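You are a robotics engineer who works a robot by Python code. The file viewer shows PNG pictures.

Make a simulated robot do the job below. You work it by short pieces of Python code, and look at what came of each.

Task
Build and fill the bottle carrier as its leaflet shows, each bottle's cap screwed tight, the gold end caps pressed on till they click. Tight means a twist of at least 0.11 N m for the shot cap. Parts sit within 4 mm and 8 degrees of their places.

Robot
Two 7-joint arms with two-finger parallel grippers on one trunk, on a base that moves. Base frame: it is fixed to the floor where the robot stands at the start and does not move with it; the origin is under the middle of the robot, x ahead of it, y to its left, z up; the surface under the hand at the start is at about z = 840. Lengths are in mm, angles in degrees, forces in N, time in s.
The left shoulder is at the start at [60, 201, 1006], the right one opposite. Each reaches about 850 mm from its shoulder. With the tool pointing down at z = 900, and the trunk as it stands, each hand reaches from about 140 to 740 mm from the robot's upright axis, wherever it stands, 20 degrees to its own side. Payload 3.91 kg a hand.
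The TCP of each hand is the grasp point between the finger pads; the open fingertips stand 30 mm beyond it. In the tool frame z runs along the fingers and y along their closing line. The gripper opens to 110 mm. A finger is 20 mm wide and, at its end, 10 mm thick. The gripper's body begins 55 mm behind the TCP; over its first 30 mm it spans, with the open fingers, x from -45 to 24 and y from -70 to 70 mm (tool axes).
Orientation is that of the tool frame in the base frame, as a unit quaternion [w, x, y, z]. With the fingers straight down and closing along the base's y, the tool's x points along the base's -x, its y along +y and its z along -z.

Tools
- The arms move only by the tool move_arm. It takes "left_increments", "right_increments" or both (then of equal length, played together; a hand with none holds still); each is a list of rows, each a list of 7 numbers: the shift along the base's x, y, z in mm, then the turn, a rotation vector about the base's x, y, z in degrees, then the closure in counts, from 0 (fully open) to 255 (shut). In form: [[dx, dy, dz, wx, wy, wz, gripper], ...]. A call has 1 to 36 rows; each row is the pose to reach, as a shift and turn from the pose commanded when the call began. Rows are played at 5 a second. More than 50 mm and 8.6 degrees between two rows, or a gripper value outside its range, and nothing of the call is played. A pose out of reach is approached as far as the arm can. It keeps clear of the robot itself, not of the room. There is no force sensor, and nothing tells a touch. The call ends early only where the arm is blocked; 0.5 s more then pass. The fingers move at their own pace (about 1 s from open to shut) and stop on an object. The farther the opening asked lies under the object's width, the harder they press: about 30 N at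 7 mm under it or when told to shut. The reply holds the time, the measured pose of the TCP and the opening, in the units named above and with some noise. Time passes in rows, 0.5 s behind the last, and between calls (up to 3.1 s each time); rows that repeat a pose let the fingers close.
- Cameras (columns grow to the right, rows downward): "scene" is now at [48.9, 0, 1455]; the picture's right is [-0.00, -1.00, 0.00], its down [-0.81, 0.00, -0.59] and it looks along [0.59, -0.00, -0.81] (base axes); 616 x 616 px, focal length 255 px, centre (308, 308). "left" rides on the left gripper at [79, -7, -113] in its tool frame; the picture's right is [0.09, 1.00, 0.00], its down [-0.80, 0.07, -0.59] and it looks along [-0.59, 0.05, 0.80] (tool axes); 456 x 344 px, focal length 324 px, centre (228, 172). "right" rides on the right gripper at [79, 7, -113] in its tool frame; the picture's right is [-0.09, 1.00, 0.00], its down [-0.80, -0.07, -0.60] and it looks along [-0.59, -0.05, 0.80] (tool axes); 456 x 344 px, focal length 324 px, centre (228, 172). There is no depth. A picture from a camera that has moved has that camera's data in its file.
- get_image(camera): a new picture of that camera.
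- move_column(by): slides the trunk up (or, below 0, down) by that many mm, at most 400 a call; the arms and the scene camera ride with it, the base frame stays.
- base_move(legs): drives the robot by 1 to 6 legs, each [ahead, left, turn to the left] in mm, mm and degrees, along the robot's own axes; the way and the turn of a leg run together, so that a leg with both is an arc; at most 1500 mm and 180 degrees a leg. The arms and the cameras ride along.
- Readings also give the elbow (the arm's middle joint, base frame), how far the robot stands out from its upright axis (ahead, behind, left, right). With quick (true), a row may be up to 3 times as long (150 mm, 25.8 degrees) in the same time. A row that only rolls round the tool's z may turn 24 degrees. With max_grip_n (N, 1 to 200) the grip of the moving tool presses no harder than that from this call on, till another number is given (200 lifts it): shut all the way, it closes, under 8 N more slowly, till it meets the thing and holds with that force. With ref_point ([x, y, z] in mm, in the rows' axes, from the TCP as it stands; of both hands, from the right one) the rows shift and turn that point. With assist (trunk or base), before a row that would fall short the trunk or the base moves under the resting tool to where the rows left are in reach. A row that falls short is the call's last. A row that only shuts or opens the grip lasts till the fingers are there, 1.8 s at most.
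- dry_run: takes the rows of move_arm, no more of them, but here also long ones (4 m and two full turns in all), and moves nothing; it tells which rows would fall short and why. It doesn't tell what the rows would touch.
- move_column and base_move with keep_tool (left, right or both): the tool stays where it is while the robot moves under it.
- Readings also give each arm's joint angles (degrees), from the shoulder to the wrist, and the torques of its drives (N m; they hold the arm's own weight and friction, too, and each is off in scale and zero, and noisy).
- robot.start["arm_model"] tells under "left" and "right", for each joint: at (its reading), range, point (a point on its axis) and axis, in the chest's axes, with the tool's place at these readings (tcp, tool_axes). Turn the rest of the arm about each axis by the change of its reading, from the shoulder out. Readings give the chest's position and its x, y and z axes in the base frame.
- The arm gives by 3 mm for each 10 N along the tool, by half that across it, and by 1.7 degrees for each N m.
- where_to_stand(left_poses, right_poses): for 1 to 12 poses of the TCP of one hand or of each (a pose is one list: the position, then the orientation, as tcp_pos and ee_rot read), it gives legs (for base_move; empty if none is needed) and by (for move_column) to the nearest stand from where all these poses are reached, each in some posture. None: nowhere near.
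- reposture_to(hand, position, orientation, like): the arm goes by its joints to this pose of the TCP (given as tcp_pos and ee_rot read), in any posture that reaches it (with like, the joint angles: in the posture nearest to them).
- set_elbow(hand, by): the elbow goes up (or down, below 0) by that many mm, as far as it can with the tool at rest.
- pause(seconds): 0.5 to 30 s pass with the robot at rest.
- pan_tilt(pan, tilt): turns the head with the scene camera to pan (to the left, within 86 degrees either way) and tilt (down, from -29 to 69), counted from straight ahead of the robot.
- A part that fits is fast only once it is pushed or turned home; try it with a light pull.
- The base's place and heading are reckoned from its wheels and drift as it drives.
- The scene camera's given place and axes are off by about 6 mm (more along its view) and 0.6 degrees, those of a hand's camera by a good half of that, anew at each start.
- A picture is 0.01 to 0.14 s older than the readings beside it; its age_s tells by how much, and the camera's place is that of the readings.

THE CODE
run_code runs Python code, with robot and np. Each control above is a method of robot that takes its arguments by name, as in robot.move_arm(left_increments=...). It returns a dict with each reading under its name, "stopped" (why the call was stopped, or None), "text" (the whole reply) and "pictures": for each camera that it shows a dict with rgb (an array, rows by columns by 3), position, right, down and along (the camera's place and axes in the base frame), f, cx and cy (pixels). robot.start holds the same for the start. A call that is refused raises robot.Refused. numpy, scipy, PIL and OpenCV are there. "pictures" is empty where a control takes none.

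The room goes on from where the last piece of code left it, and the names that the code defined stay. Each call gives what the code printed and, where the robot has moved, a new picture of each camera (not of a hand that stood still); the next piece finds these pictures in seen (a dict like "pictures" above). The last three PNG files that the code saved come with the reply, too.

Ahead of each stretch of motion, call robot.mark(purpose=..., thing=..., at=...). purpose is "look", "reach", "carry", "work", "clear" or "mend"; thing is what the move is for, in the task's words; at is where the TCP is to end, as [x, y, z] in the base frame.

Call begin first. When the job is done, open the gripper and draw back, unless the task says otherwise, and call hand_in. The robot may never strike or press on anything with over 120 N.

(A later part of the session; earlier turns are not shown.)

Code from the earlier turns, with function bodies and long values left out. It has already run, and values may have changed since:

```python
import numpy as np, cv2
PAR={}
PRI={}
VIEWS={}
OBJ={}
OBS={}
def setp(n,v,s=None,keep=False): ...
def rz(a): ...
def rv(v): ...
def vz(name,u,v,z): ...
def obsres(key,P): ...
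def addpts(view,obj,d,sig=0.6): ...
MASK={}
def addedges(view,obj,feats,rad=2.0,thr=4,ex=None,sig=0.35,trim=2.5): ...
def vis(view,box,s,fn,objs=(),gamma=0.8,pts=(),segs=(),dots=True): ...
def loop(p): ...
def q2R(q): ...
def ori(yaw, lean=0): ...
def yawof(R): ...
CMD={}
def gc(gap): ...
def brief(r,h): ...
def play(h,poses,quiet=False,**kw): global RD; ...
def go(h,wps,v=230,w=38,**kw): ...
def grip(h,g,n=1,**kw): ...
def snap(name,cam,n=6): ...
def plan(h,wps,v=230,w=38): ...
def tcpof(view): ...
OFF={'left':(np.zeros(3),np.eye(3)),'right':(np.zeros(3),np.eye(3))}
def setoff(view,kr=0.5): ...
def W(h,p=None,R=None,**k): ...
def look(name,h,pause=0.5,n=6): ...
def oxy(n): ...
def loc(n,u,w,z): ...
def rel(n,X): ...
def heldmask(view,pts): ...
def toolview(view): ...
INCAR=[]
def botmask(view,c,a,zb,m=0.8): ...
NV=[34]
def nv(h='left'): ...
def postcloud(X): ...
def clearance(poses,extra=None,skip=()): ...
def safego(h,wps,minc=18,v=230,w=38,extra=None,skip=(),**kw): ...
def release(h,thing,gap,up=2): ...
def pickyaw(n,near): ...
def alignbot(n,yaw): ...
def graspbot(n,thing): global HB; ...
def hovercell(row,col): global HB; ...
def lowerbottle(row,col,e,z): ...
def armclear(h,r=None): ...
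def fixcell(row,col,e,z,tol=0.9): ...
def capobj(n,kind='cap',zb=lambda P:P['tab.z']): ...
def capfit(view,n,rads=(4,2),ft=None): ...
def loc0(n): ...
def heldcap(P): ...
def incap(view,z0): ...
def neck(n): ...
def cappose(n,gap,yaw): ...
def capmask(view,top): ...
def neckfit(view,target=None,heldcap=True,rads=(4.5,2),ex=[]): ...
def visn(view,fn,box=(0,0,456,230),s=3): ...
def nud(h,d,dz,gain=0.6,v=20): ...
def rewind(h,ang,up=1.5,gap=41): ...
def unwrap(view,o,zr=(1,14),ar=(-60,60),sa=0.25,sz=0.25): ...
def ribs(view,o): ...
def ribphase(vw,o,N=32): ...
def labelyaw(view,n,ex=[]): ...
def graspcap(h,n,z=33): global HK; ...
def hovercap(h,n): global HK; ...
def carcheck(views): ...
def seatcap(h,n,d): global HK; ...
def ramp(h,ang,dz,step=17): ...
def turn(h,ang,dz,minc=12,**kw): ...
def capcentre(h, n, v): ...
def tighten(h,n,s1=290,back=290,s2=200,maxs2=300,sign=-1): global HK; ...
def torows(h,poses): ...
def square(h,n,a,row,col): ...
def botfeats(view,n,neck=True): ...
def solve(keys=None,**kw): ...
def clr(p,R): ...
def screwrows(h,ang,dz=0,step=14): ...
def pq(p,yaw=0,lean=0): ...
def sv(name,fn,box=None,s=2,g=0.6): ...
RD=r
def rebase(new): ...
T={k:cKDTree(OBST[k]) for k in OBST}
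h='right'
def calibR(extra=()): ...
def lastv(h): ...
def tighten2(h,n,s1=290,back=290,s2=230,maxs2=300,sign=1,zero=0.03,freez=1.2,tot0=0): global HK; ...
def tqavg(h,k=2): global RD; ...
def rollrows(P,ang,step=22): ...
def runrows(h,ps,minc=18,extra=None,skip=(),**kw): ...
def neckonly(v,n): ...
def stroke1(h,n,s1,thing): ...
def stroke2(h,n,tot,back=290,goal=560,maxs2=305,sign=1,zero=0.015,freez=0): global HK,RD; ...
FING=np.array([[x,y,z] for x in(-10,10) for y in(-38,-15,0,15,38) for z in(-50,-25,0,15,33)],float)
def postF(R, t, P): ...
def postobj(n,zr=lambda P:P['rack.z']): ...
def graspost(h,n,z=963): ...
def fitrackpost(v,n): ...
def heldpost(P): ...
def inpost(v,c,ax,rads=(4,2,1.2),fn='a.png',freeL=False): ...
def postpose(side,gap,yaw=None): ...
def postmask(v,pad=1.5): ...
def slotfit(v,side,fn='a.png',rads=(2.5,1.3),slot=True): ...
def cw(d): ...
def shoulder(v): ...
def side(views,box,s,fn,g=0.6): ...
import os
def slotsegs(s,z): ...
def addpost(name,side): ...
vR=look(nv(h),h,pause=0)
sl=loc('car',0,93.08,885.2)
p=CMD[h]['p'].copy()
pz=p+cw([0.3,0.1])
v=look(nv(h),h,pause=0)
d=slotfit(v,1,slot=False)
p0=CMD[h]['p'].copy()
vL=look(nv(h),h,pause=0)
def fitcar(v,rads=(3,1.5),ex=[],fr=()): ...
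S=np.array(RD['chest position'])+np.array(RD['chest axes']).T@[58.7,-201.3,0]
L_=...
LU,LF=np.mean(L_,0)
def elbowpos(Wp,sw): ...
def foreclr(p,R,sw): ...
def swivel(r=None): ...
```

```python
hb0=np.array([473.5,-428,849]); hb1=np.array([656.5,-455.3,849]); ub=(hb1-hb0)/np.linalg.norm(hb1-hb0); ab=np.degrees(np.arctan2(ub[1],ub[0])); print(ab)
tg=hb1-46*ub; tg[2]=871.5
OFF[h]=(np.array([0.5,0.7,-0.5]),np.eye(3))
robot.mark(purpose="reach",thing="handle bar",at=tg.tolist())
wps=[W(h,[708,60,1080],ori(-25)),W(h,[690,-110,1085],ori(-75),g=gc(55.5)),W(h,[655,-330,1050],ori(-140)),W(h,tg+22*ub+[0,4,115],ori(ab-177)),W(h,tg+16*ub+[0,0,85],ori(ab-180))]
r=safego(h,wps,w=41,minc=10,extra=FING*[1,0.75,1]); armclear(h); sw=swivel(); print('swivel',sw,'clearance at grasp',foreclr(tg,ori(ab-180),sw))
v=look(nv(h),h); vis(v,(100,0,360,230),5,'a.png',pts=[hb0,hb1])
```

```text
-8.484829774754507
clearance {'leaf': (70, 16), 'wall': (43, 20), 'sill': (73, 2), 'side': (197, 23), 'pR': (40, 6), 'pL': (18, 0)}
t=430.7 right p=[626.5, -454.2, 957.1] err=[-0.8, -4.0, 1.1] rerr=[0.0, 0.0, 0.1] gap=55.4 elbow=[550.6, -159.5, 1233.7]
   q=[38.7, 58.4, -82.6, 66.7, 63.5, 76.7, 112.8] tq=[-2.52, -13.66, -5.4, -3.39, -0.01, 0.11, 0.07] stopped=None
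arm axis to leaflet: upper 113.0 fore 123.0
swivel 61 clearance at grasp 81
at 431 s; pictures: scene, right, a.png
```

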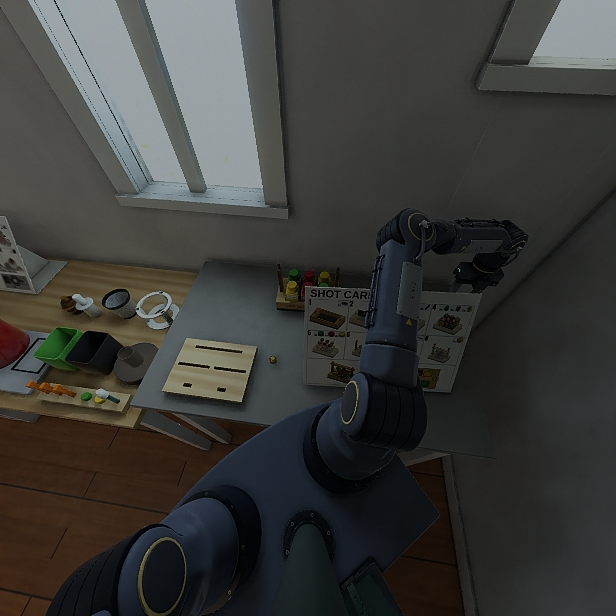

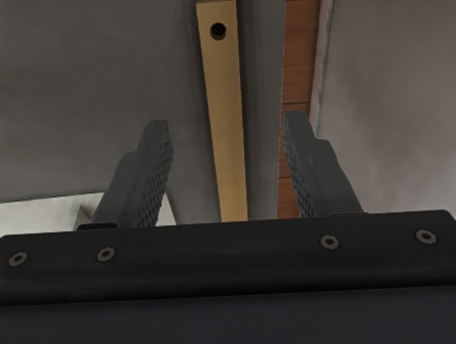

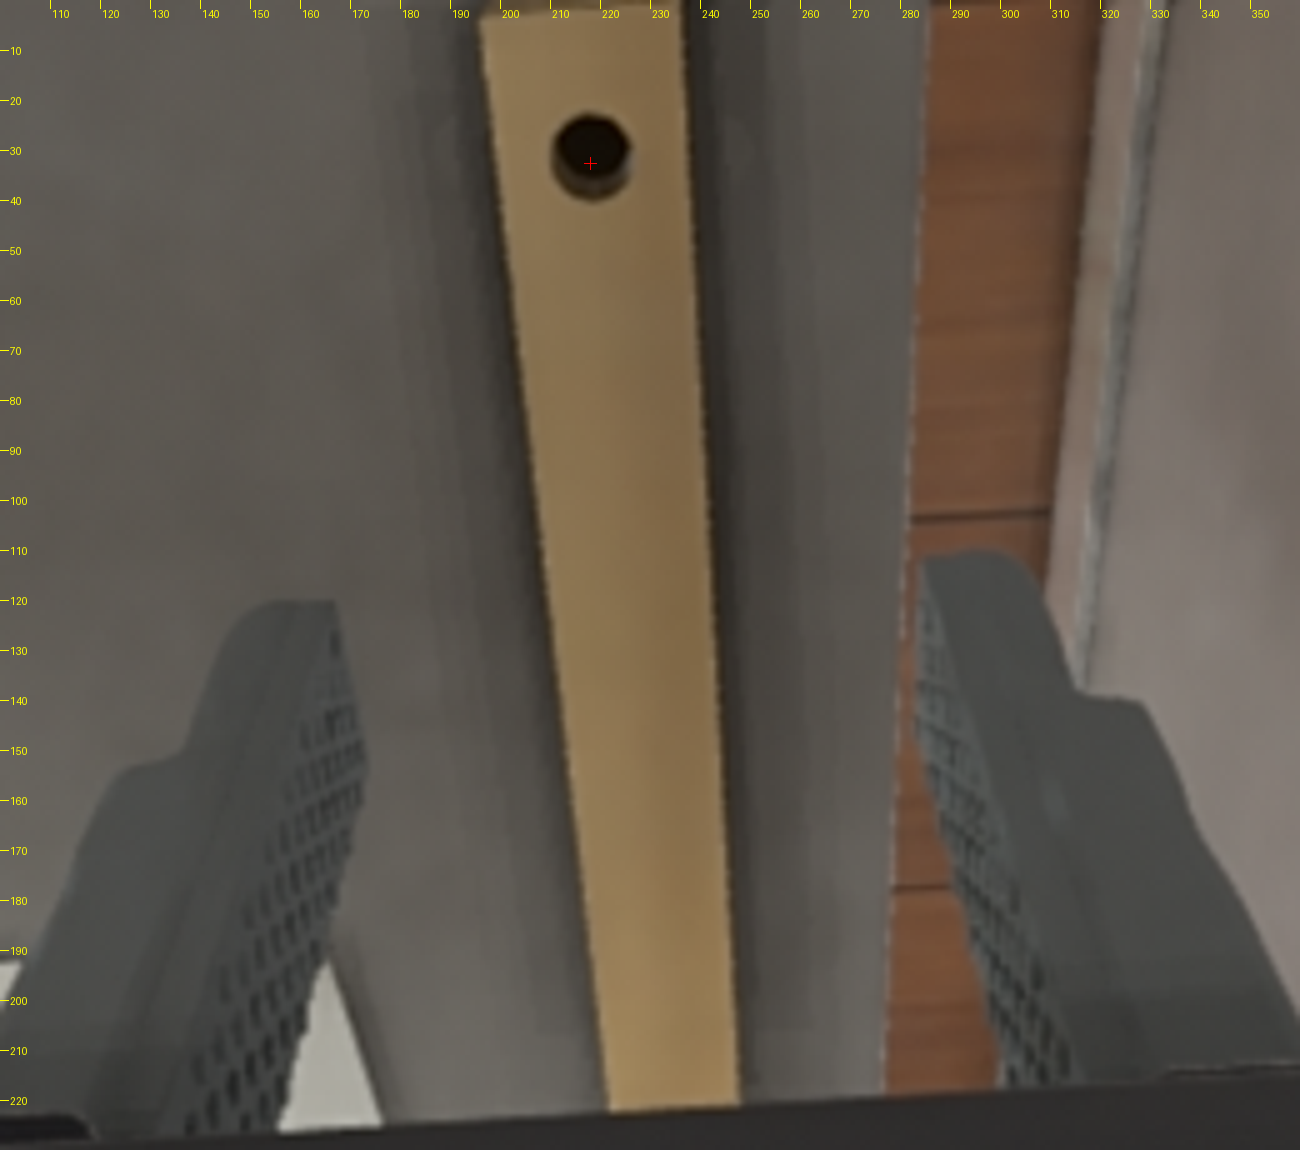

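```python
def barF(R,t,P):
    # t: centre of the near hole on the top face; R columns: along the bar to the near end, across, up
    F={}; w=P['bar.w']/2; e=P['bar.e']; s=P['bar.s']
    for nm,(a,b) in dict(FL=(-s-e,w),FR=(-s-e,-w),BR=(e,-w),BL=(e,w)).items():
        F['t'+nm]=t+R@[a,b,0]; F['b'+nm]=t+R@[a,b,-P['bar.t']]
    F['h1']=(t,P['bar.r']); F['h1b']=(t-R[:,2]*P['bar.t'],P['bar.r']); F['h2']=(t-R[:,0]*s,P['bar.r']); F['c1']=t; F['c2']=t-R[:,0]*s
    F['_e']=loop('t')+['h1','h1b','h2']; return F
for k,(x,s) in dict(w=(26,2),e=(16,3),s=(186.15,0.3),t=(10,3),r=(5,1)).items(): setp('bar.'+k,x,s)
setp('hb.x',hb1[0],4); setp('hb.y',hb1[1],4); setp('hb.a',ab,2)
OBJ['hb']=lambda P:barF(rz(P['hb.a']),np.array([P['hb.x'],P['hb.y'],P['tab.z']+P['bar.t']]),P)
addpts(v,'hb',{'c1':(218.2,31.3),'tBL':(195.7,3.7),'tBR':(236,0.3)},0.8); solve([(v,'hb','p')],free=lambda m:m in('hb.x','hb.y','bar.w','bar.e'),it=5,verbose=False)
for rad in(5,2.5,1.3):
    addedges(v,'hb',[('tFL','tBL'),('tFR','tBR')],rad=rad,thr=2,ex=[]); keep=list(OBS[(v,'hb','e')])
    OBJ['hb_']=OBJ['hb']; addedges(v,'hb_',[['h1',-180,180],['h1b',-60,60]],rad=1.5,thr=2)
    solve([(v,'hb','e'),(v,'hb_','e'),(v,'hb','p')],free=lambda m:m.startswith(('hb.','bar.',f'v.{v}.')),it=6,verbose=False)
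print({k:round(float(PAR[k]),2) for k in PAR if k.startswith(('hb.','bar.'))}); setoff(v)
vis(v,(180,0,260,70),12,'a.png',['hb']); vis('R101',(165,95,225,165),10,'b.png',['hb']); vis('R2',(0,80,60,140),10,'c.png',['hb'])
robot.mark(purpose="reach",thing="handle bar",at=tg.tolist())
r=robot.set_elbow(hand='right',by=70); RD=r; print(brief(r,h)); print(swivel()); armclear(h)
```

```text
{'bar.w': 24.15, 'bar.e': 16.75, 'bar.s': 186.15, 'bar.t': 11.46, 'bar.r': 5.13, 'hb.x': 657.33, 'hb.y': -455.67, 'hb.a': -8.86}
R152 tcp [ 626.2 -454.1  956. ] yaw -188.43 cmd-act [ 1.13  3.9  -0.01] [-0.08  0.04 -0.05]
t=432.6 right p=[626.3, -454.0, 956.8] err=[-1.0, -3.8, 0.8] rerr=[0.0, 0.0, -0.0] gap=55.4 elbow=[505.9, -197.6, 1294.5]
   q=[45.1, 45.3, -55.7, 66.7, 37.9, 64.8, 123.1] tq=[-2.71, -13.8, -3.65, -5.08, 0.14, 0.18, 0.0] stopped=None
33
arm axis to leaflet: upper 169.0 fore 132.0
at 433 s; pictures: scene, a.png, b.png, c.png
```

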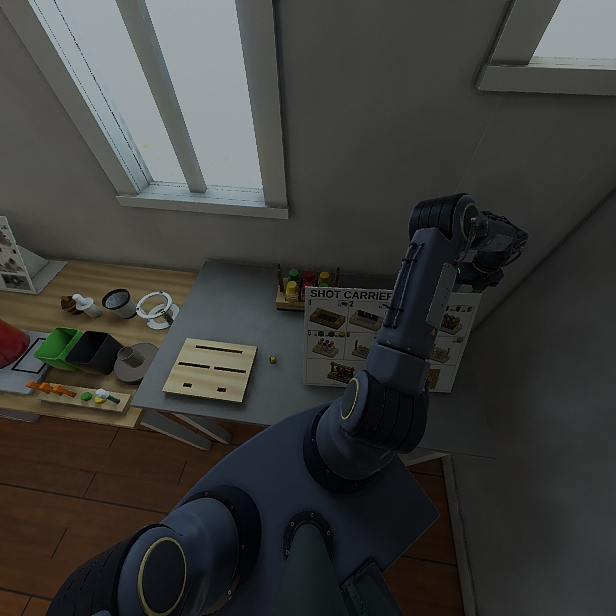

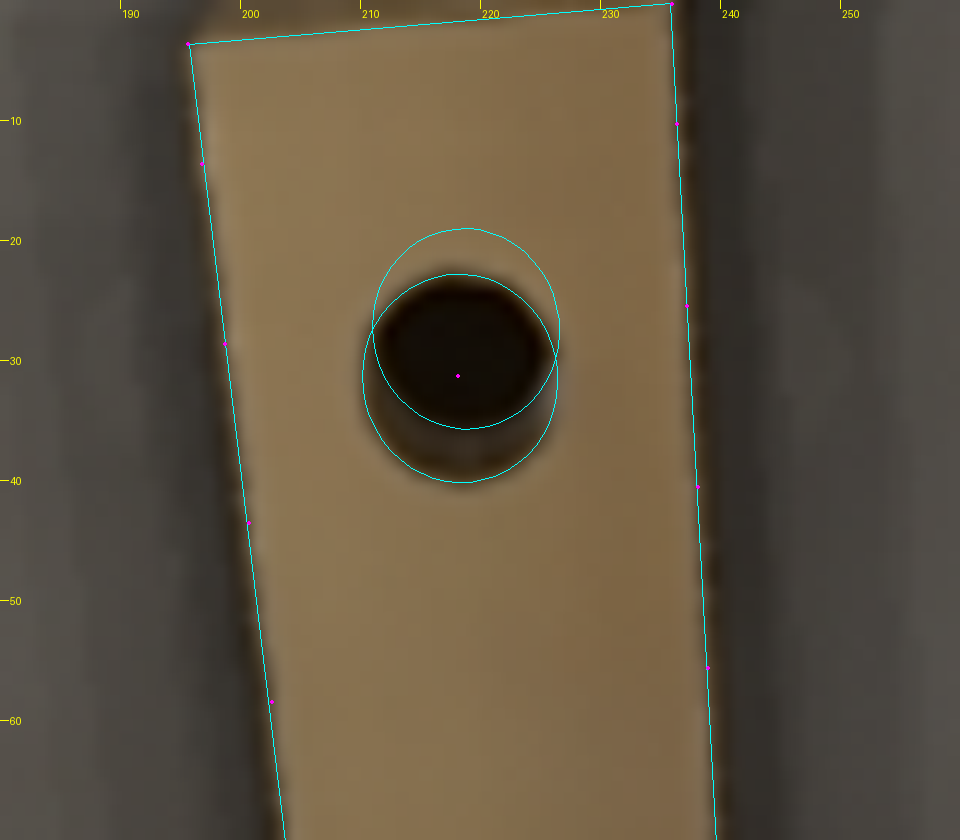

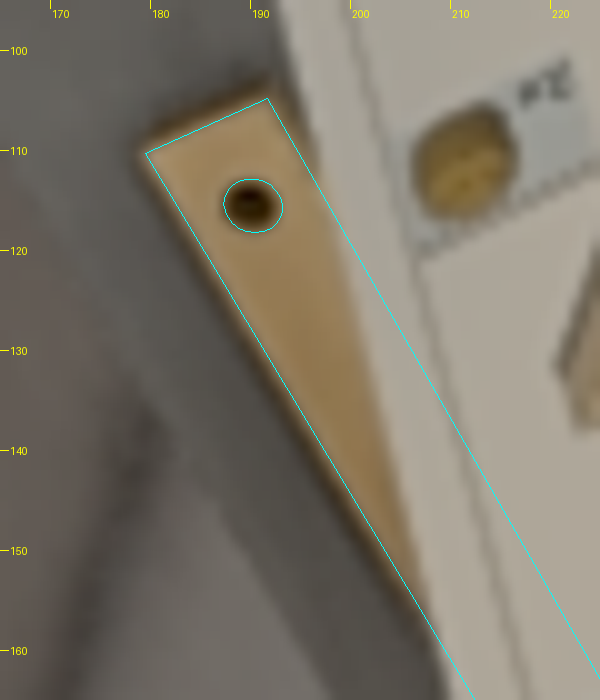

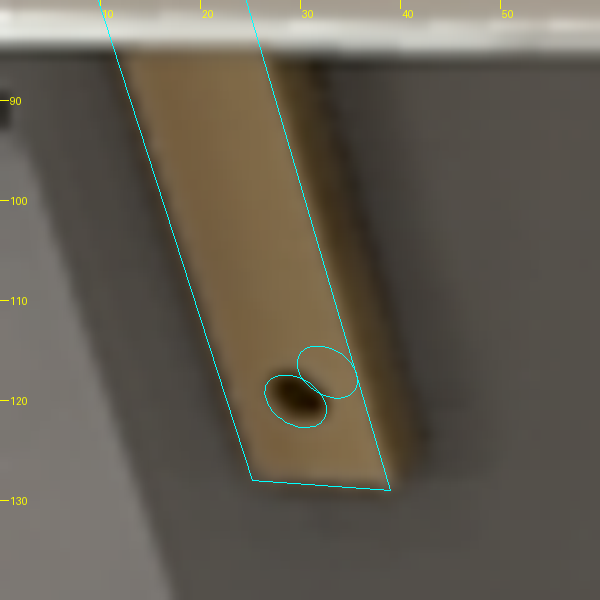

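```python
ub=rz(PAR['hb.a'])@[1,0,0]; tg=np.array([PAR['hb.x'],PAR['hb.y'],872.3])-46*ub; Rg=ori(PAR['hb.a']-180)
r=go(h,[W(h,tg+3*ub+[0,0,35],Rg,g=gc(40),v=130),W(h,tg,Rg,v=55)]); armclear(h); print(swivel())
v=look(nv(h),h,pause=0)
def fitbar(v,n,free,rads=(5,2.5,1.3)):
    OBJ[n+'_']=OBJ[n]
    for rad in rads:
        addedges(v,n,[[('tFL','tBL'),0.5,1],[('tFR','tBR'),0.5,1]],rad=rad,thr=2)
        addedges(v,n+'_',[['h1',-180,180]],rad=min(rad,3),thr=2)
        solve([(v,n,'e'),(v,n+'_','e')],free=free,it=6,verbose=False)
    print([(len(obsres(k,PAR)),np.median(np.abs(obsres(k,PAR))).round(2)) for k in((v,n,'e'),(v,n+'_','e'))])
fitbar(v,'hb',lambda m:m.startswith(f'v.{v}.')); setoff(v); print((tcpof(v)[0]-tg)@rz(PAR['hb.a'])); vis(v,(150,0,300,230),4,'a.png',['hb'])
```

```text
t=434.8 right p=[612.4, -446.0, 873.4] err=[-0.6, -1.3, 1.1] rerr=[0.2, 0.1, -0.2] gap=40.3 elbow=[521.5, -208.6, 1257.5]
   q=[48.2, 51.9, -51.1, 70.6, 42.5, 55.1, 119.8] tq=[-2.97, -15.16, -3.63, -3.88, 0.05, -0.04, 0.0] stopped=None
arm axis to leaflet: upper 138.0 fore 87.0
33
[(31, np.float64(0.27)), (30, np.float64(0.34))]
R153 tcp [ 613.3 -446.2  873. ] yaw -188.95 cmd-act [-0.29  1.53 -0.71] [-0.14 -0.14  0.05]
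[1.03 2.55 0.7 ]
at 435 s; pictures: scene, right, a.png
```

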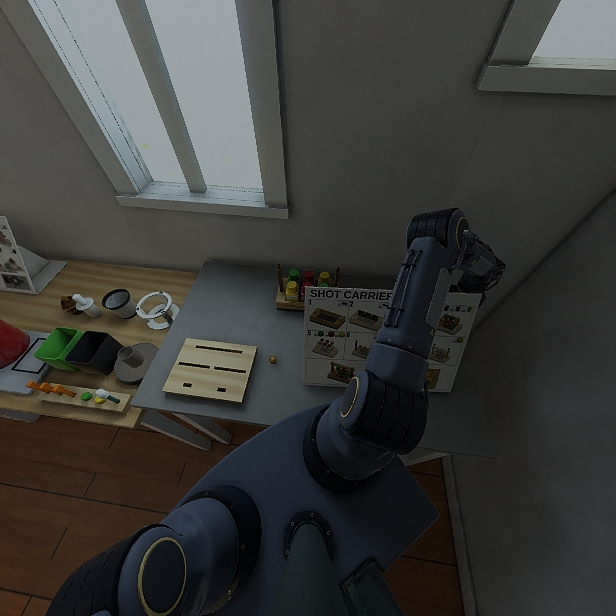

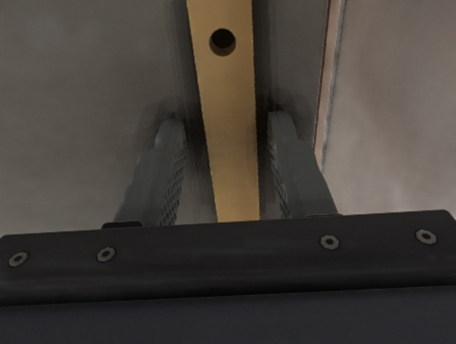

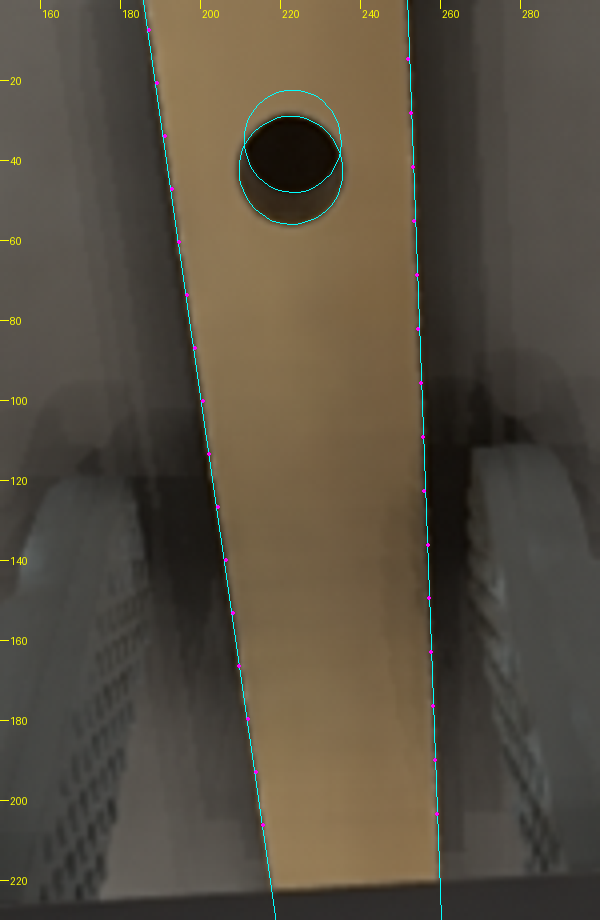

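```python
r=grip(h,255); v=look(nv(h),h,pause=0)
def heldbar(P):
    R=rv(np.array([0,P['BH.ty'],0]))@rz(P['BH.a'])@np.diag([1,-1,-1.])
    return barF(R,np.array([P['BH.x'],P['BH.y'],P['BH.z']]),P)
OBJ['BH']=heldbar
zb_=tcpof(v)[0][2]-PAR['tab.z']-PAR['bar.t']
def inbar(v,z0=None,sty=0.25):
    n=toolview(v); MASK[n]=[]
    if z0 is not None:
        setp('BH.x',45,3); setp('BH.y',0,2); setp('BH.z',z0,0.6); setp('BH.a',0,1); setp('BH.ty',0,sty)
    fitbar(n,'BH',lambda m:m.startswith('BH.')); F=OBJ['BH'](PAR); print({k:round(float(PAR[k]),2) for k in PAR if k.startswith('BH.')},F['c1'],F['c2']); vis(n,(150,0,300,230),4,'a.png',['BH'])
inbar(v,zb_)
def pins(): return OBJ['sL'](PAR)['c'][:2],OBJ['sR'](PAR)['c'][:2]
PINTOP=1012.0
def barpose(gap):
    a,b=pins(); F=OBJ['BH'](PAR); yw=np.degrees(np.arctan2(*(a-b)[::-1]))-180
    R=ori(yw); dv=R@(F['c1']-F['c2']); R=rz(np.degrees(np.arctan2(*(a-b)[::-1])-np.arctan2(dv[1],dv[0])))@R
    m=(F['c1']+F['c2'])/2; return np.r_[(a+b)/2,PINTOP+gap+PAR['bar.t']]-R@m,R
pe,Re=barpose(5); print(pe,yawof(Re))
p0=CMD[h]['p'].copy()
BARX=np.array([[x,y,z] for x in range(-160,66,8) for y in(-12,12) for z in(22,34)],float)
wps=[dict(p=p0+[2,-3,30],v=100),W(h,[635,-455,965],ori(-170)),W(h,[670,-400,1045],ori(-135)),W(h,[690,-240,1075],ori(-106)),W(h,pe+[-5,-40,24],Re),W(h,pe+[0,-3,12],Re,v=110),W(h,pe,Re,v=50)]
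ps=plan(h,wps,230,41); print(len(ps),clearance(ps,BARX,skip=('pL','pR')),clearance(ps,BARX)); print(robot.dry_run(right_increments=torows(h,ps))['text'])
print(np.round([np.r_[p+R@[-157,0,33]] for p,R,g in ps]))
```

```text
t=435.6 right p=[612.4, -446.3, 873.6] err=[-0.6, -1.6, 1.3] rerr=[0.2, 0.1, -0.2] gap=23.0 elbow=[521.5, -208.6, 1257.5]
   q=[48.2, 51.9, -51.1, 70.6, 42.4, 55.2, 119.9] tq=[-2.55, -14.77, -3.79, -3.65, 0.03, 0.04, -0.01] stopped=None
[(31, np.float64(0.32)), (30, np.float64(0.34))]
{'BH.x': 44.88, 'BH.y': -0.3, 'BH.z': 22.6, 'BH.a': -0.47, 'BH.ty': 0.07} [44.88 -0.3  22.6 ] [-141.26    1.24   22.81]
[ 708.35   81.06 1051.17] -97.603609843273
clearance {'leaf': (77, 5), 'wall': (37, 6), 'sill': (69, 20), 'side': (187, 7)}
clearance {'leaf': (77, 5), 'wall': (37, 6), 'sill': (69, 20), 'side': (187, 7), 'pR': (12, 22), 'pL': (14, 22)}
23 37 12
every row is in reach
[[ 458. -421.  846.]
 [ 459. -423.  863.]
 [ 464. -440.  887.]
 [ 473. -464.  913.]
 [ 484. -484.  937.]
 [ 498. -492.  955.]
 [ 515. -499.  973.]
 [ 534. -505.  991.]
 [ 556. -509. 1009.]
 [ 578. -484. 1019.]
 [ 601. -452. 1027.]
 [ 626. -418. 1035.]
 [ 648. -381. 1041.]
 [ 653. -337. 1042.]
 [ 659. -293. 1042.]
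 [ 665. -250. 1042.]
 [ 670. -206. 1042.]
 [ 676. -162. 1042.]
 [ 682. -118. 1042.]
 [ 685.  -95. 1036.]
 [ 687.  -76. 1029.]
 [ 687.  -74. 1021.]
 [ 687.  -73. 1018.]]
at 436 s; pictures: scene, right, a.png
```

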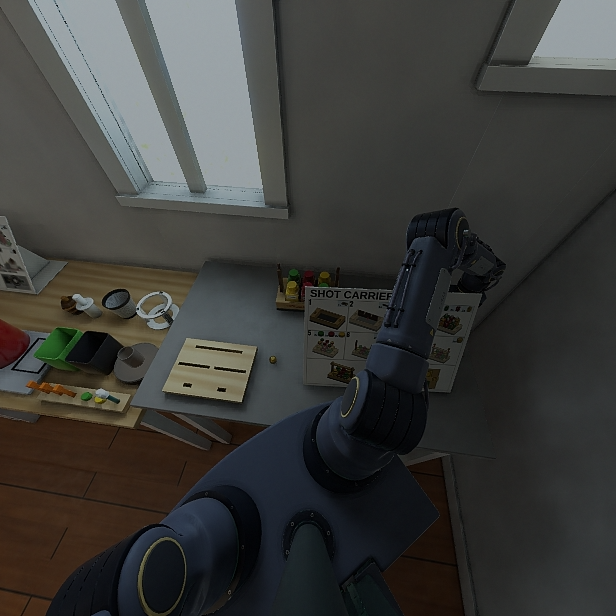

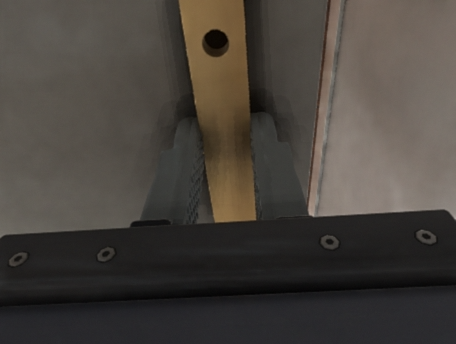

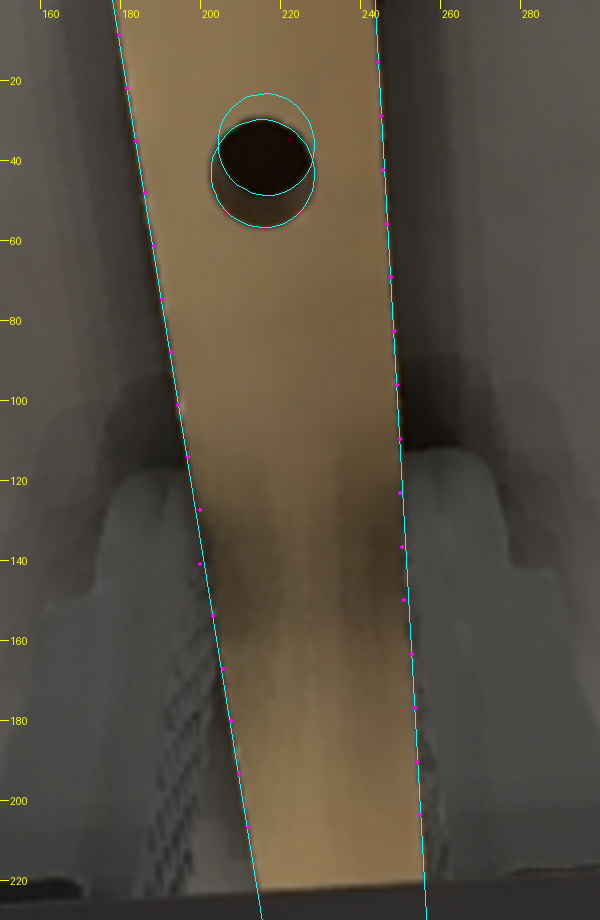

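```python
robot.mark(purpose="carry",thing="handle bar",at=(pe-[0,0,26.5]).tolist())
r=safego(h,wps[:4],w=41,extra=BARX,minc=30); armclear(h)
v=look(nv(h),h,pause=0); B0={k:PAR[k] for k in PAR if k.startswith('BH.')}
PRI['BH.ty']=(0,3); PRI['BH.x']=(PAR['BH.x'],0.4); PRI['BH.z']=(PAR['BH.z'],2); inbar(v)
snap('S%d'%NV[0],'scene'); p,R=tcpof(v); F=OBJ['BH'](PAR)
vis('S%d'%NV[0],(300,200,480,320),7,'b.png',segs=[[p+R@F[a],p+R@F[b]] for a,b in loop('t')],gamma=0.55)
```

```text
clearance {'leaf': (77, 5), 'wall': (37, 6), 'sill': (251, 13), 'side': (186, 4), 'pR': (118, 13), 'pL': (298, 13)}
t=438.9 right p=[693.9, -237.6, 1075.6] err=[4.2, 0.9, 1.3] rerr=[0.1, 0.2, -0.3] gap=23.0 elbow=[432.9, -111.8, 1403.7]
   q=[12.1, 26.5, -47.3, 78.0, 8.0, 67.0, 80.5] tq=[-4.1, -10.31, -1.21, -6.0, -0.05, 0.05, 0.06] stopped=None
arm axis to leaflet: upper 249.0 fore 235.0
[(31, np.float64(0.67)), (30, np.float64(0.77))]
{'BH.x': 45.0, 'BH.y': -0.21, 'BH.z': 22.82, 'BH.a': -0.37, 'BH.ty': 0.4} [45.   -0.21 22.82] [-141.14    0.98   24.13]
at 439 s; pictures: scene, right, a.png, b.png
```

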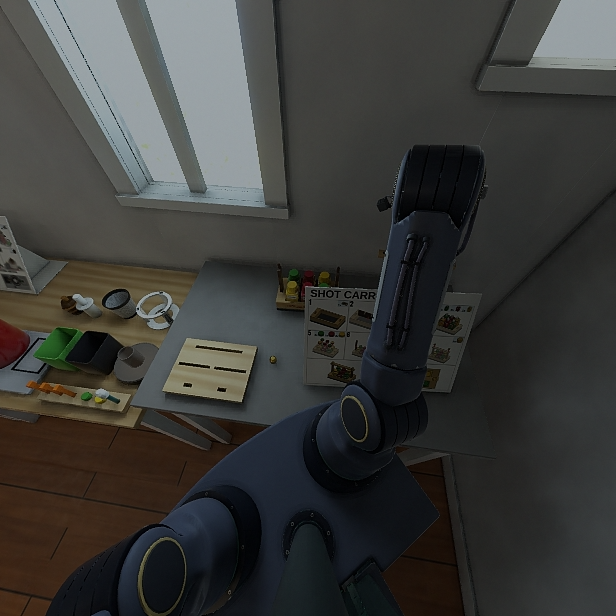

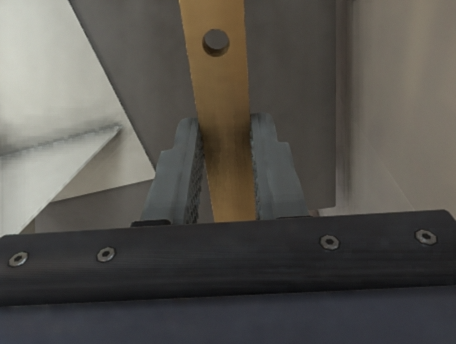

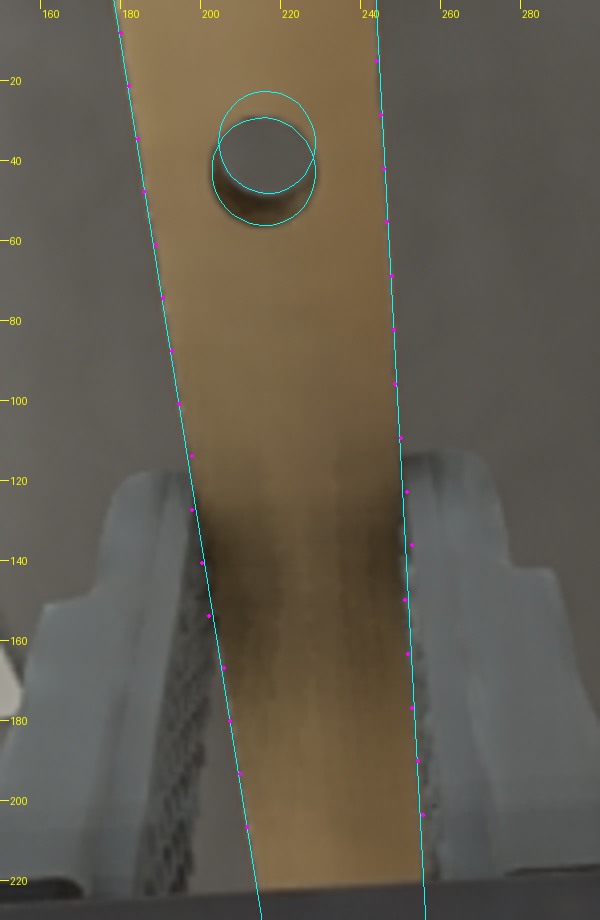

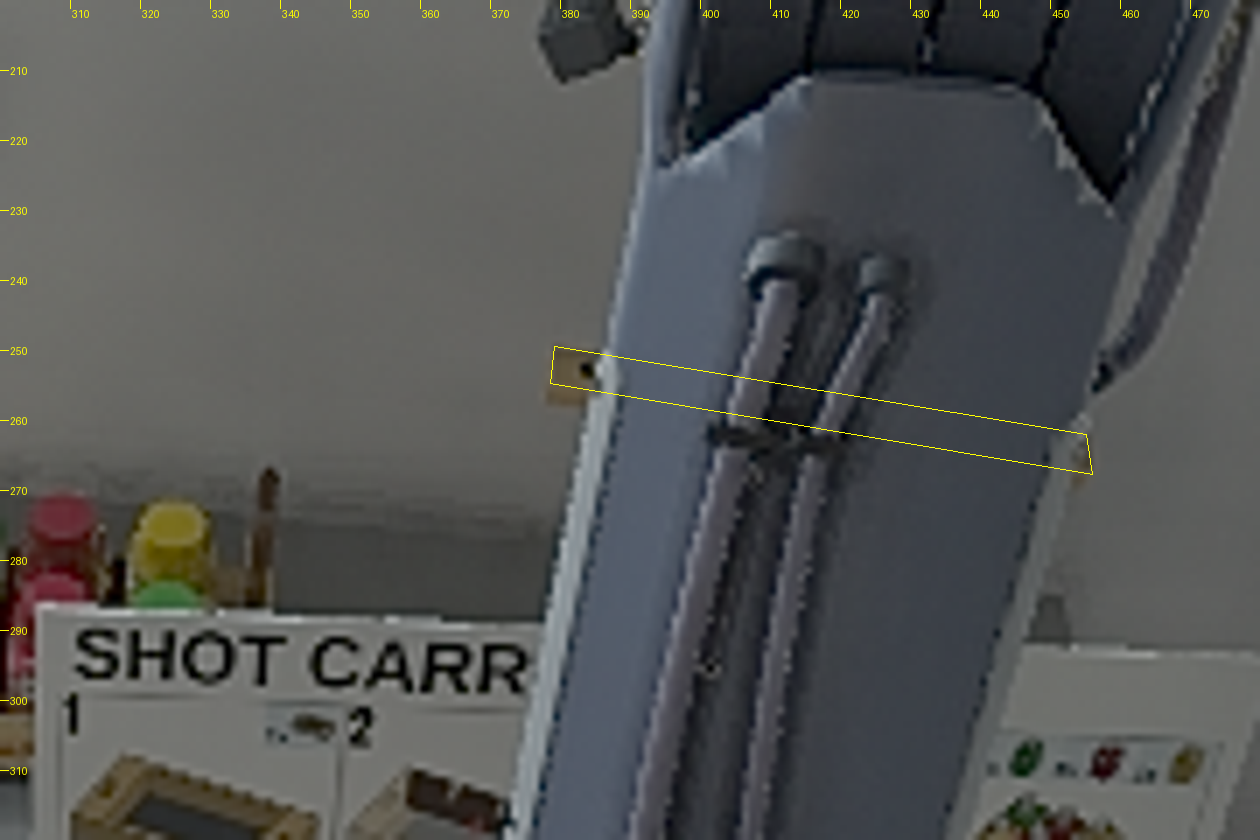

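```python
for k in B0: PAR[k]=(B0[k]*2+PAR[k])/3
pe,Re=barpose(5); OFF[h]=(np.array([0.0,1.0,-0.7]),rv(np.array([0,0,0.05])))
wps=[W(h,pe+[-5,-40,24],Re),W(h,pe+[0,-3,12],Re,v=110),W(h,pe,Re,v=50)]
r=safego(h,wps,w=41,extra=BARX,minc=8); armclear(h)
v=look(nv(h),h)
def barmask(v,pad=1.0):
    p,R=tcpof(v); F=OBJ['BH'](PAR); return heldmask(v,[p+R@(F[a+b]*[1,1+pad/12,1]) for a in'tb' for b in('FL','FR','BR','BL')])
def barcheck(v,rads=(3,1.5)):
    fitcar(v,rads,ex=[barmask(v)]); setoff(v); p,R=tcpof(v); F=OBJ['BH'](PAR); out=[]
    for c,n in(('c1','sL'),('c2','sR')):
        X=p+R@F[c]; P_=OBJ[n](PAR)['pc']; d=rel('car',X)-rel('car',P_); d[2]=X[2]-PAR['bar.t']-PINTOP; out.append(d); print(c,'hole - pin (u,w), bar bottom - pin top',d)
    vis(v,(90,0,370,230),5,'a.png',['car','sL'],segs=[[p+R@F[a],p+R@F[b]] for a,b in loop('t')],gamma=0.7); return out
dd=barcheck(v)
snap('S%d'%NV[0],'scene'); p,R=tcpof(v); F=OBJ['BH'](PAR)
vis('S%d'%NV[0],(255,220,365,310),10,'b.png',segs=[[p+R@F[a],p+R@F[b]] for a,b in loop('t')],gamma=0.55)
```

```text
clearance {'leaf': (93, 10), 'wall': (70, 0), 'sill': (68, 8), 'side': (341, 0), 'pR': (13, 10), 'pL': (14, 10)}
t=442.0 right p=[708.4, 80.9, 1052.0] err=[0.1, -1.1, 1.3] rerr=[0.0, 0.2, -0.2] gap=23.0 elbow=[434.5, 10.8, 1394.7]
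   q=[-18.2, 40.9, -40.5, 77.5, 6.4, 64.2, 111.4] tq=[-4.86, -10.97, -1.0, -5.97, 0.01, 0.04, -0.03] stopped=None
arm axis to leaflet: upper 250.0 fore 214.0
R156 car 8 0.1
R156 tcp [ 706.9   80.8 1051.2] yaw -97.57 cmd-act [ 1.49  1.2  -0.46] [ 0.1  -0.04  0.05]
c1 hole - pin (u,w), bar bottom - pin top [-1.5  -0.09  4.97]
c2 hole - pin (u,w), bar bottom - pin top [-1.5  -0.8   4.73]
at 443 s; pictures: scene, right, a.png, b.png
```

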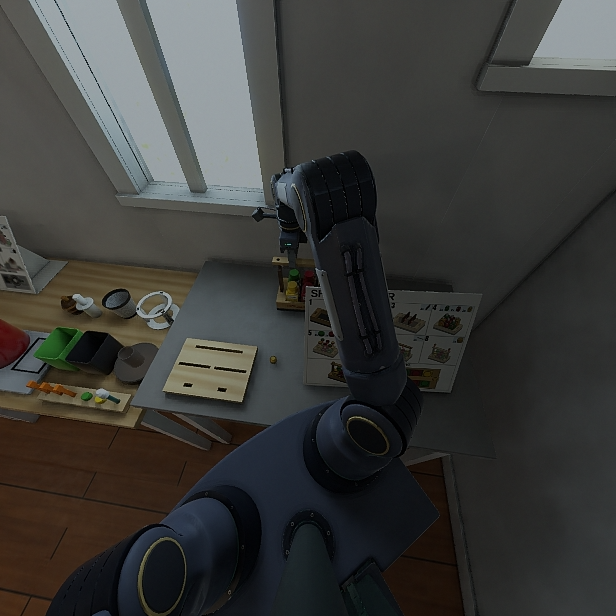

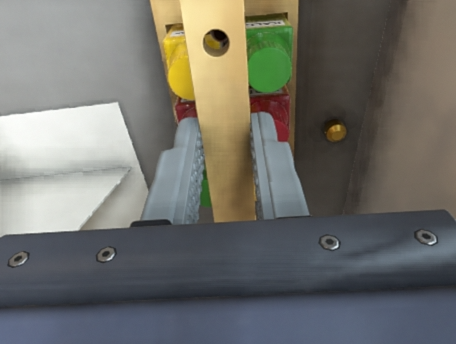

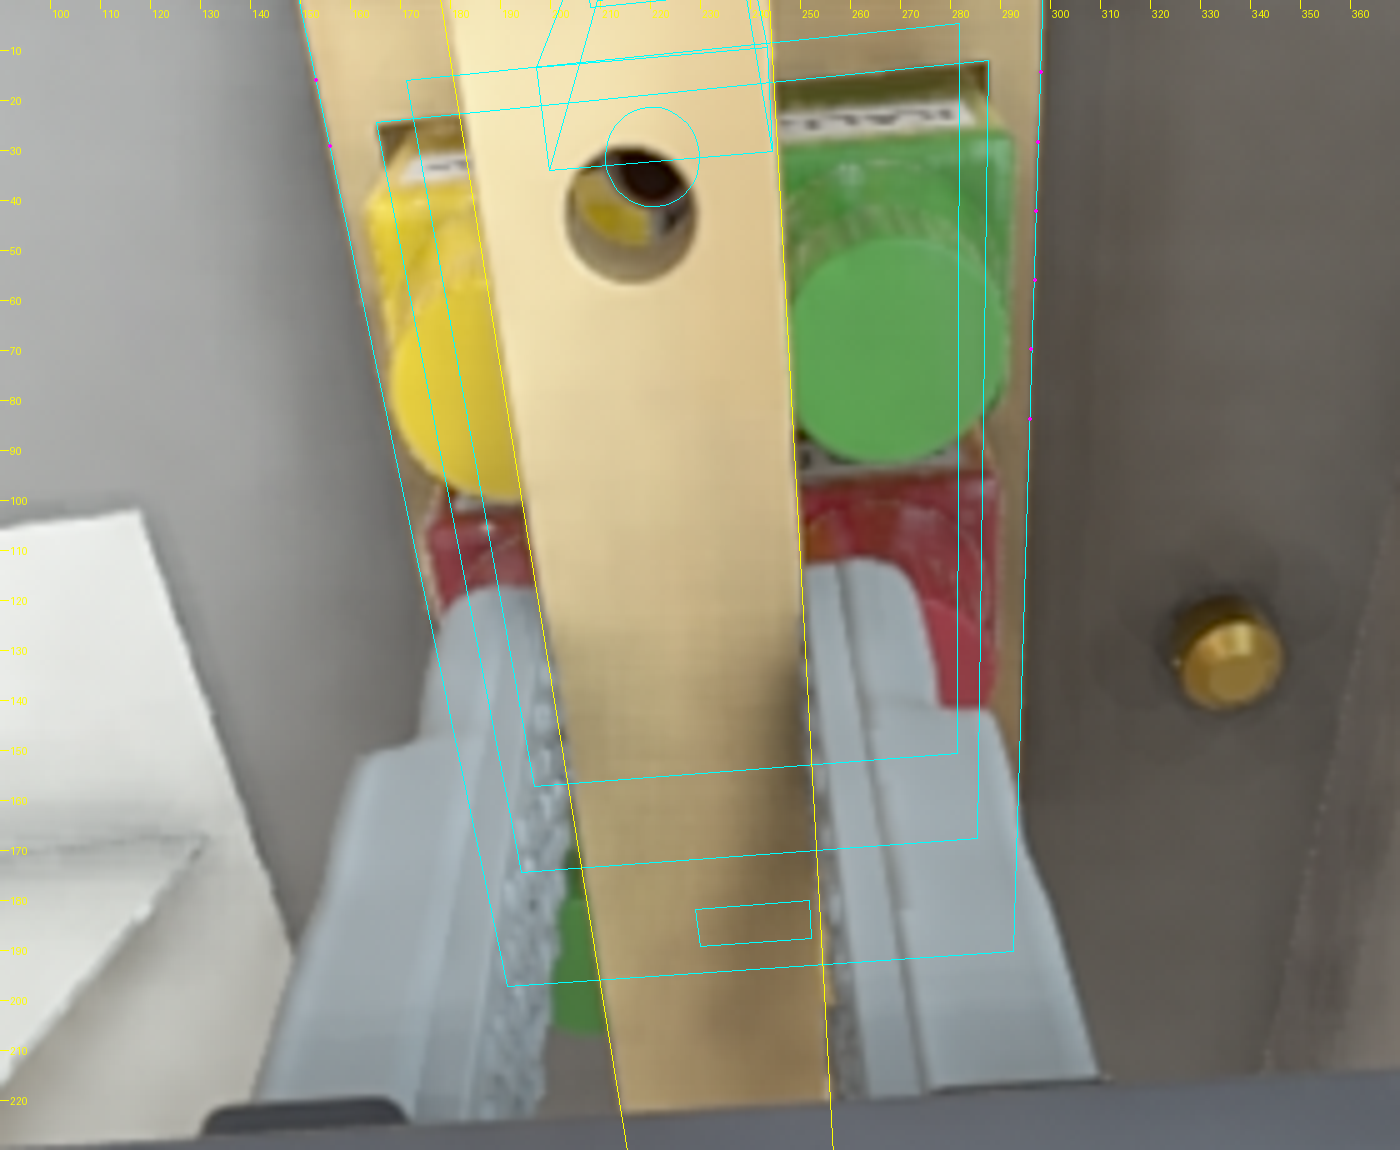

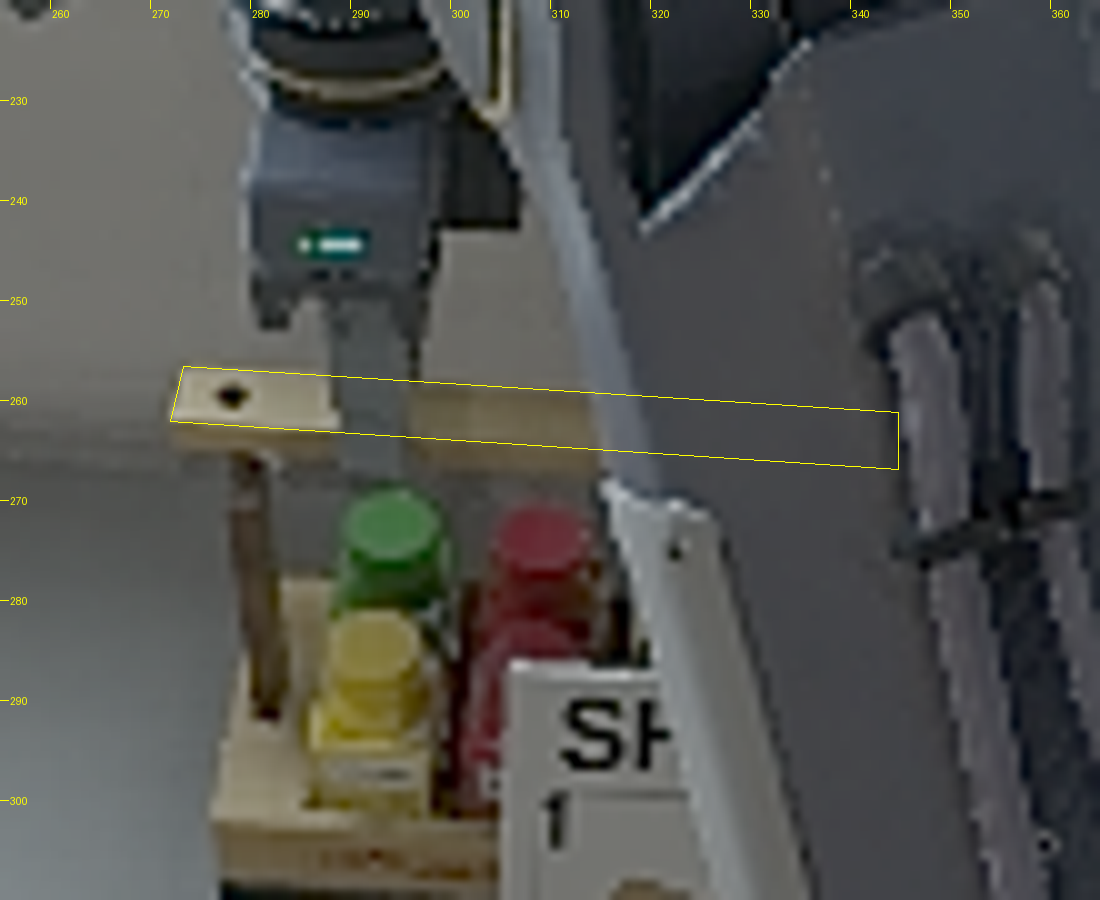

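```python
p=CMD[h]['p'].copy(); e=cw([1.15,0.3])
go(h,[dict(p=p+e+[0,0,-3],v=10),dict(p=p+e+[0,0,-14],v=14)],quiet=True)
v=look(nv(h),h,pause=0); print(brief(RD,h)); B1={k:PAR[k] for k in B0}; inbar(v); PAR.update(B1); dd=barcheck(v)
```

```text
t=444.6 right p=[710.3, 81.4, 1038.1] err=[0.8, -0.8, 1.4] rerr=[0.0, 0.2, -0.2] gap=23.0 elbow=[439.8, 16.1, 1391.0]
   q=[-17.2, 42.1, -40.1, 78.1, 7.0, 62.4, 110.9] tq=[-4.84, -11.61, -1.1, -6.23, 0.07, 0.16, -0.07] stopped=None
[(30, np.float64(0.53)), (30, np.float64(0.44))]
{'BH.x': 44.65, 'BH.y': -0.12, 'BH.z': 23.98, 'BH.a': -0.66, 'BH.ty': -1.5} [44.65 -0.12 23.98] [-141.42    2.01   19.11]
R157 car 10 0.17
R157 tcp [ 708.5   80.8 1037.2] yaw -97.59 cmd-act [ 1.    1.37 -0.48] [ 0.05 -0.16  0.07]
c1 hole - pin (u,w), bar bottom - pin top [ 0.12  0.12 -8.99]
c2 hole - pin (u,w), bar bottom - pin top [ 0.05 -0.6  -9.35]
at 445 s; pictures: scene, right, a.png
```

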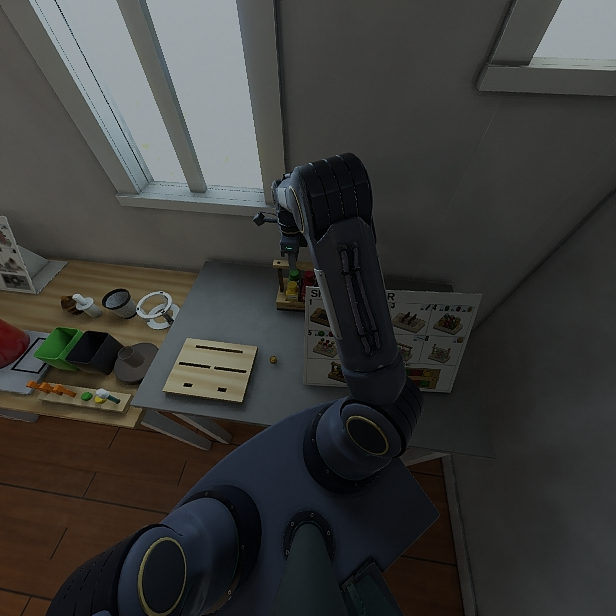

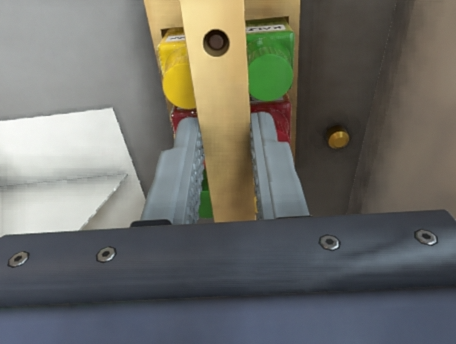

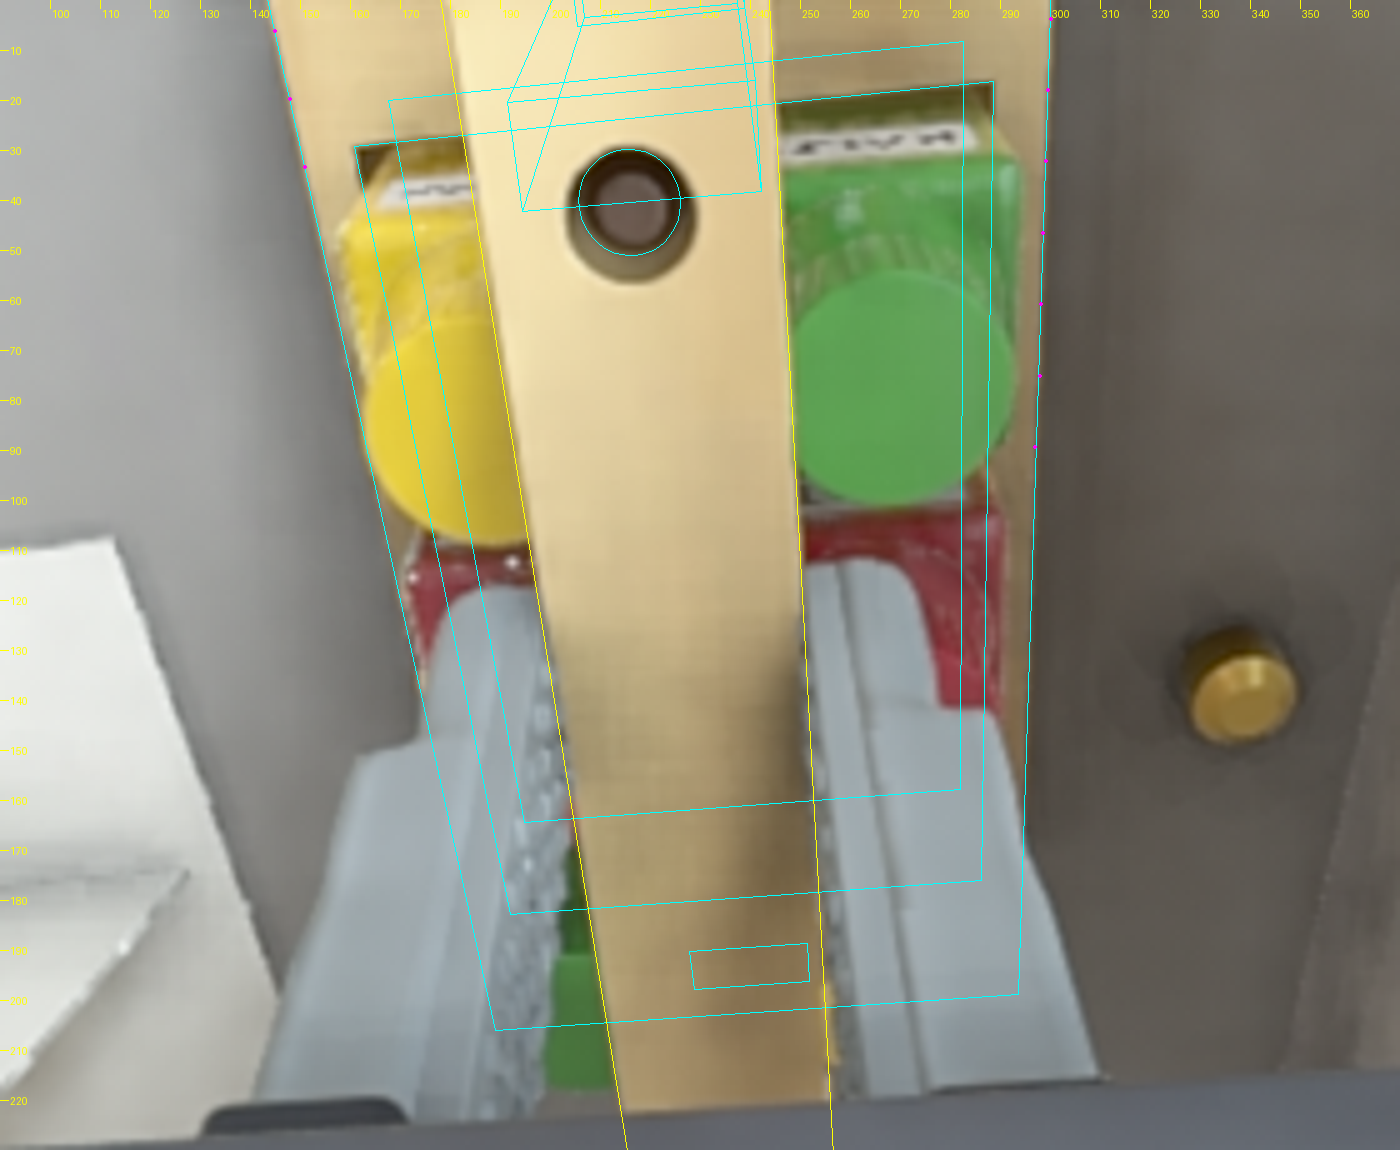

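```python
p=CMD[h]['p'].copy(); robot.mark(purpose="work",thing="handle bar",at=[708.5,80.8,1024.5])
go(h,[dict(p=p+[0,0,-11],v=25),dict(p=p+[0,0,-17],v=14)],quiet=True)
v=look(nv(h),h,pause=0); print(brief(RD,h)); dd=barcheck(v)
side(['R156','R157',v],(175,0,265,230),4,'b.png',g=0.9); os.remove('t_.png')
snap('S%d'%NV[0],'scene'); p,R=tcpof(v); F=OBJ['BH'](PAR)
vis('S%d'%NV[0],(255,220,365,310),10,'c.png',segs=[[p+R@F[a],p+R@F[b]] for a,b in loop('t')],gamma=0.55)
```

```text
t=446.1 right p=[710.7, 81.7, 1025.0] err=[1.2, -0.5, 5.3] rerr=[-0.1, 0.2, -0.2] gap=23.0 elbow=[446.1, 17.5, 1383.9]
   q=[-16.5, 43.5, -39.7, 78.4, 7.4, 60.8, 110.7] tq=[-3.95, -8.79, -0.69, -3.45, 0.12, -0.21, 0.05] stopped=None
R158 car 9 0.3
R158 tcp [ 709.1   80.8 1024.9] yaw -97.62 cmd-act [ 0.39  1.41 -5.19] [ 0.23 -0.08  0.11]
c1 hole - pin (u,w), bar bottom - pin top [  0.79   0.08 -21.4 ]
c2 hole - pin (u,w), bar bottom - pin top [  0.61  -0.63 -21.22]
at 446 s; pictures: scene, right, a.png, b.png, c.png
```

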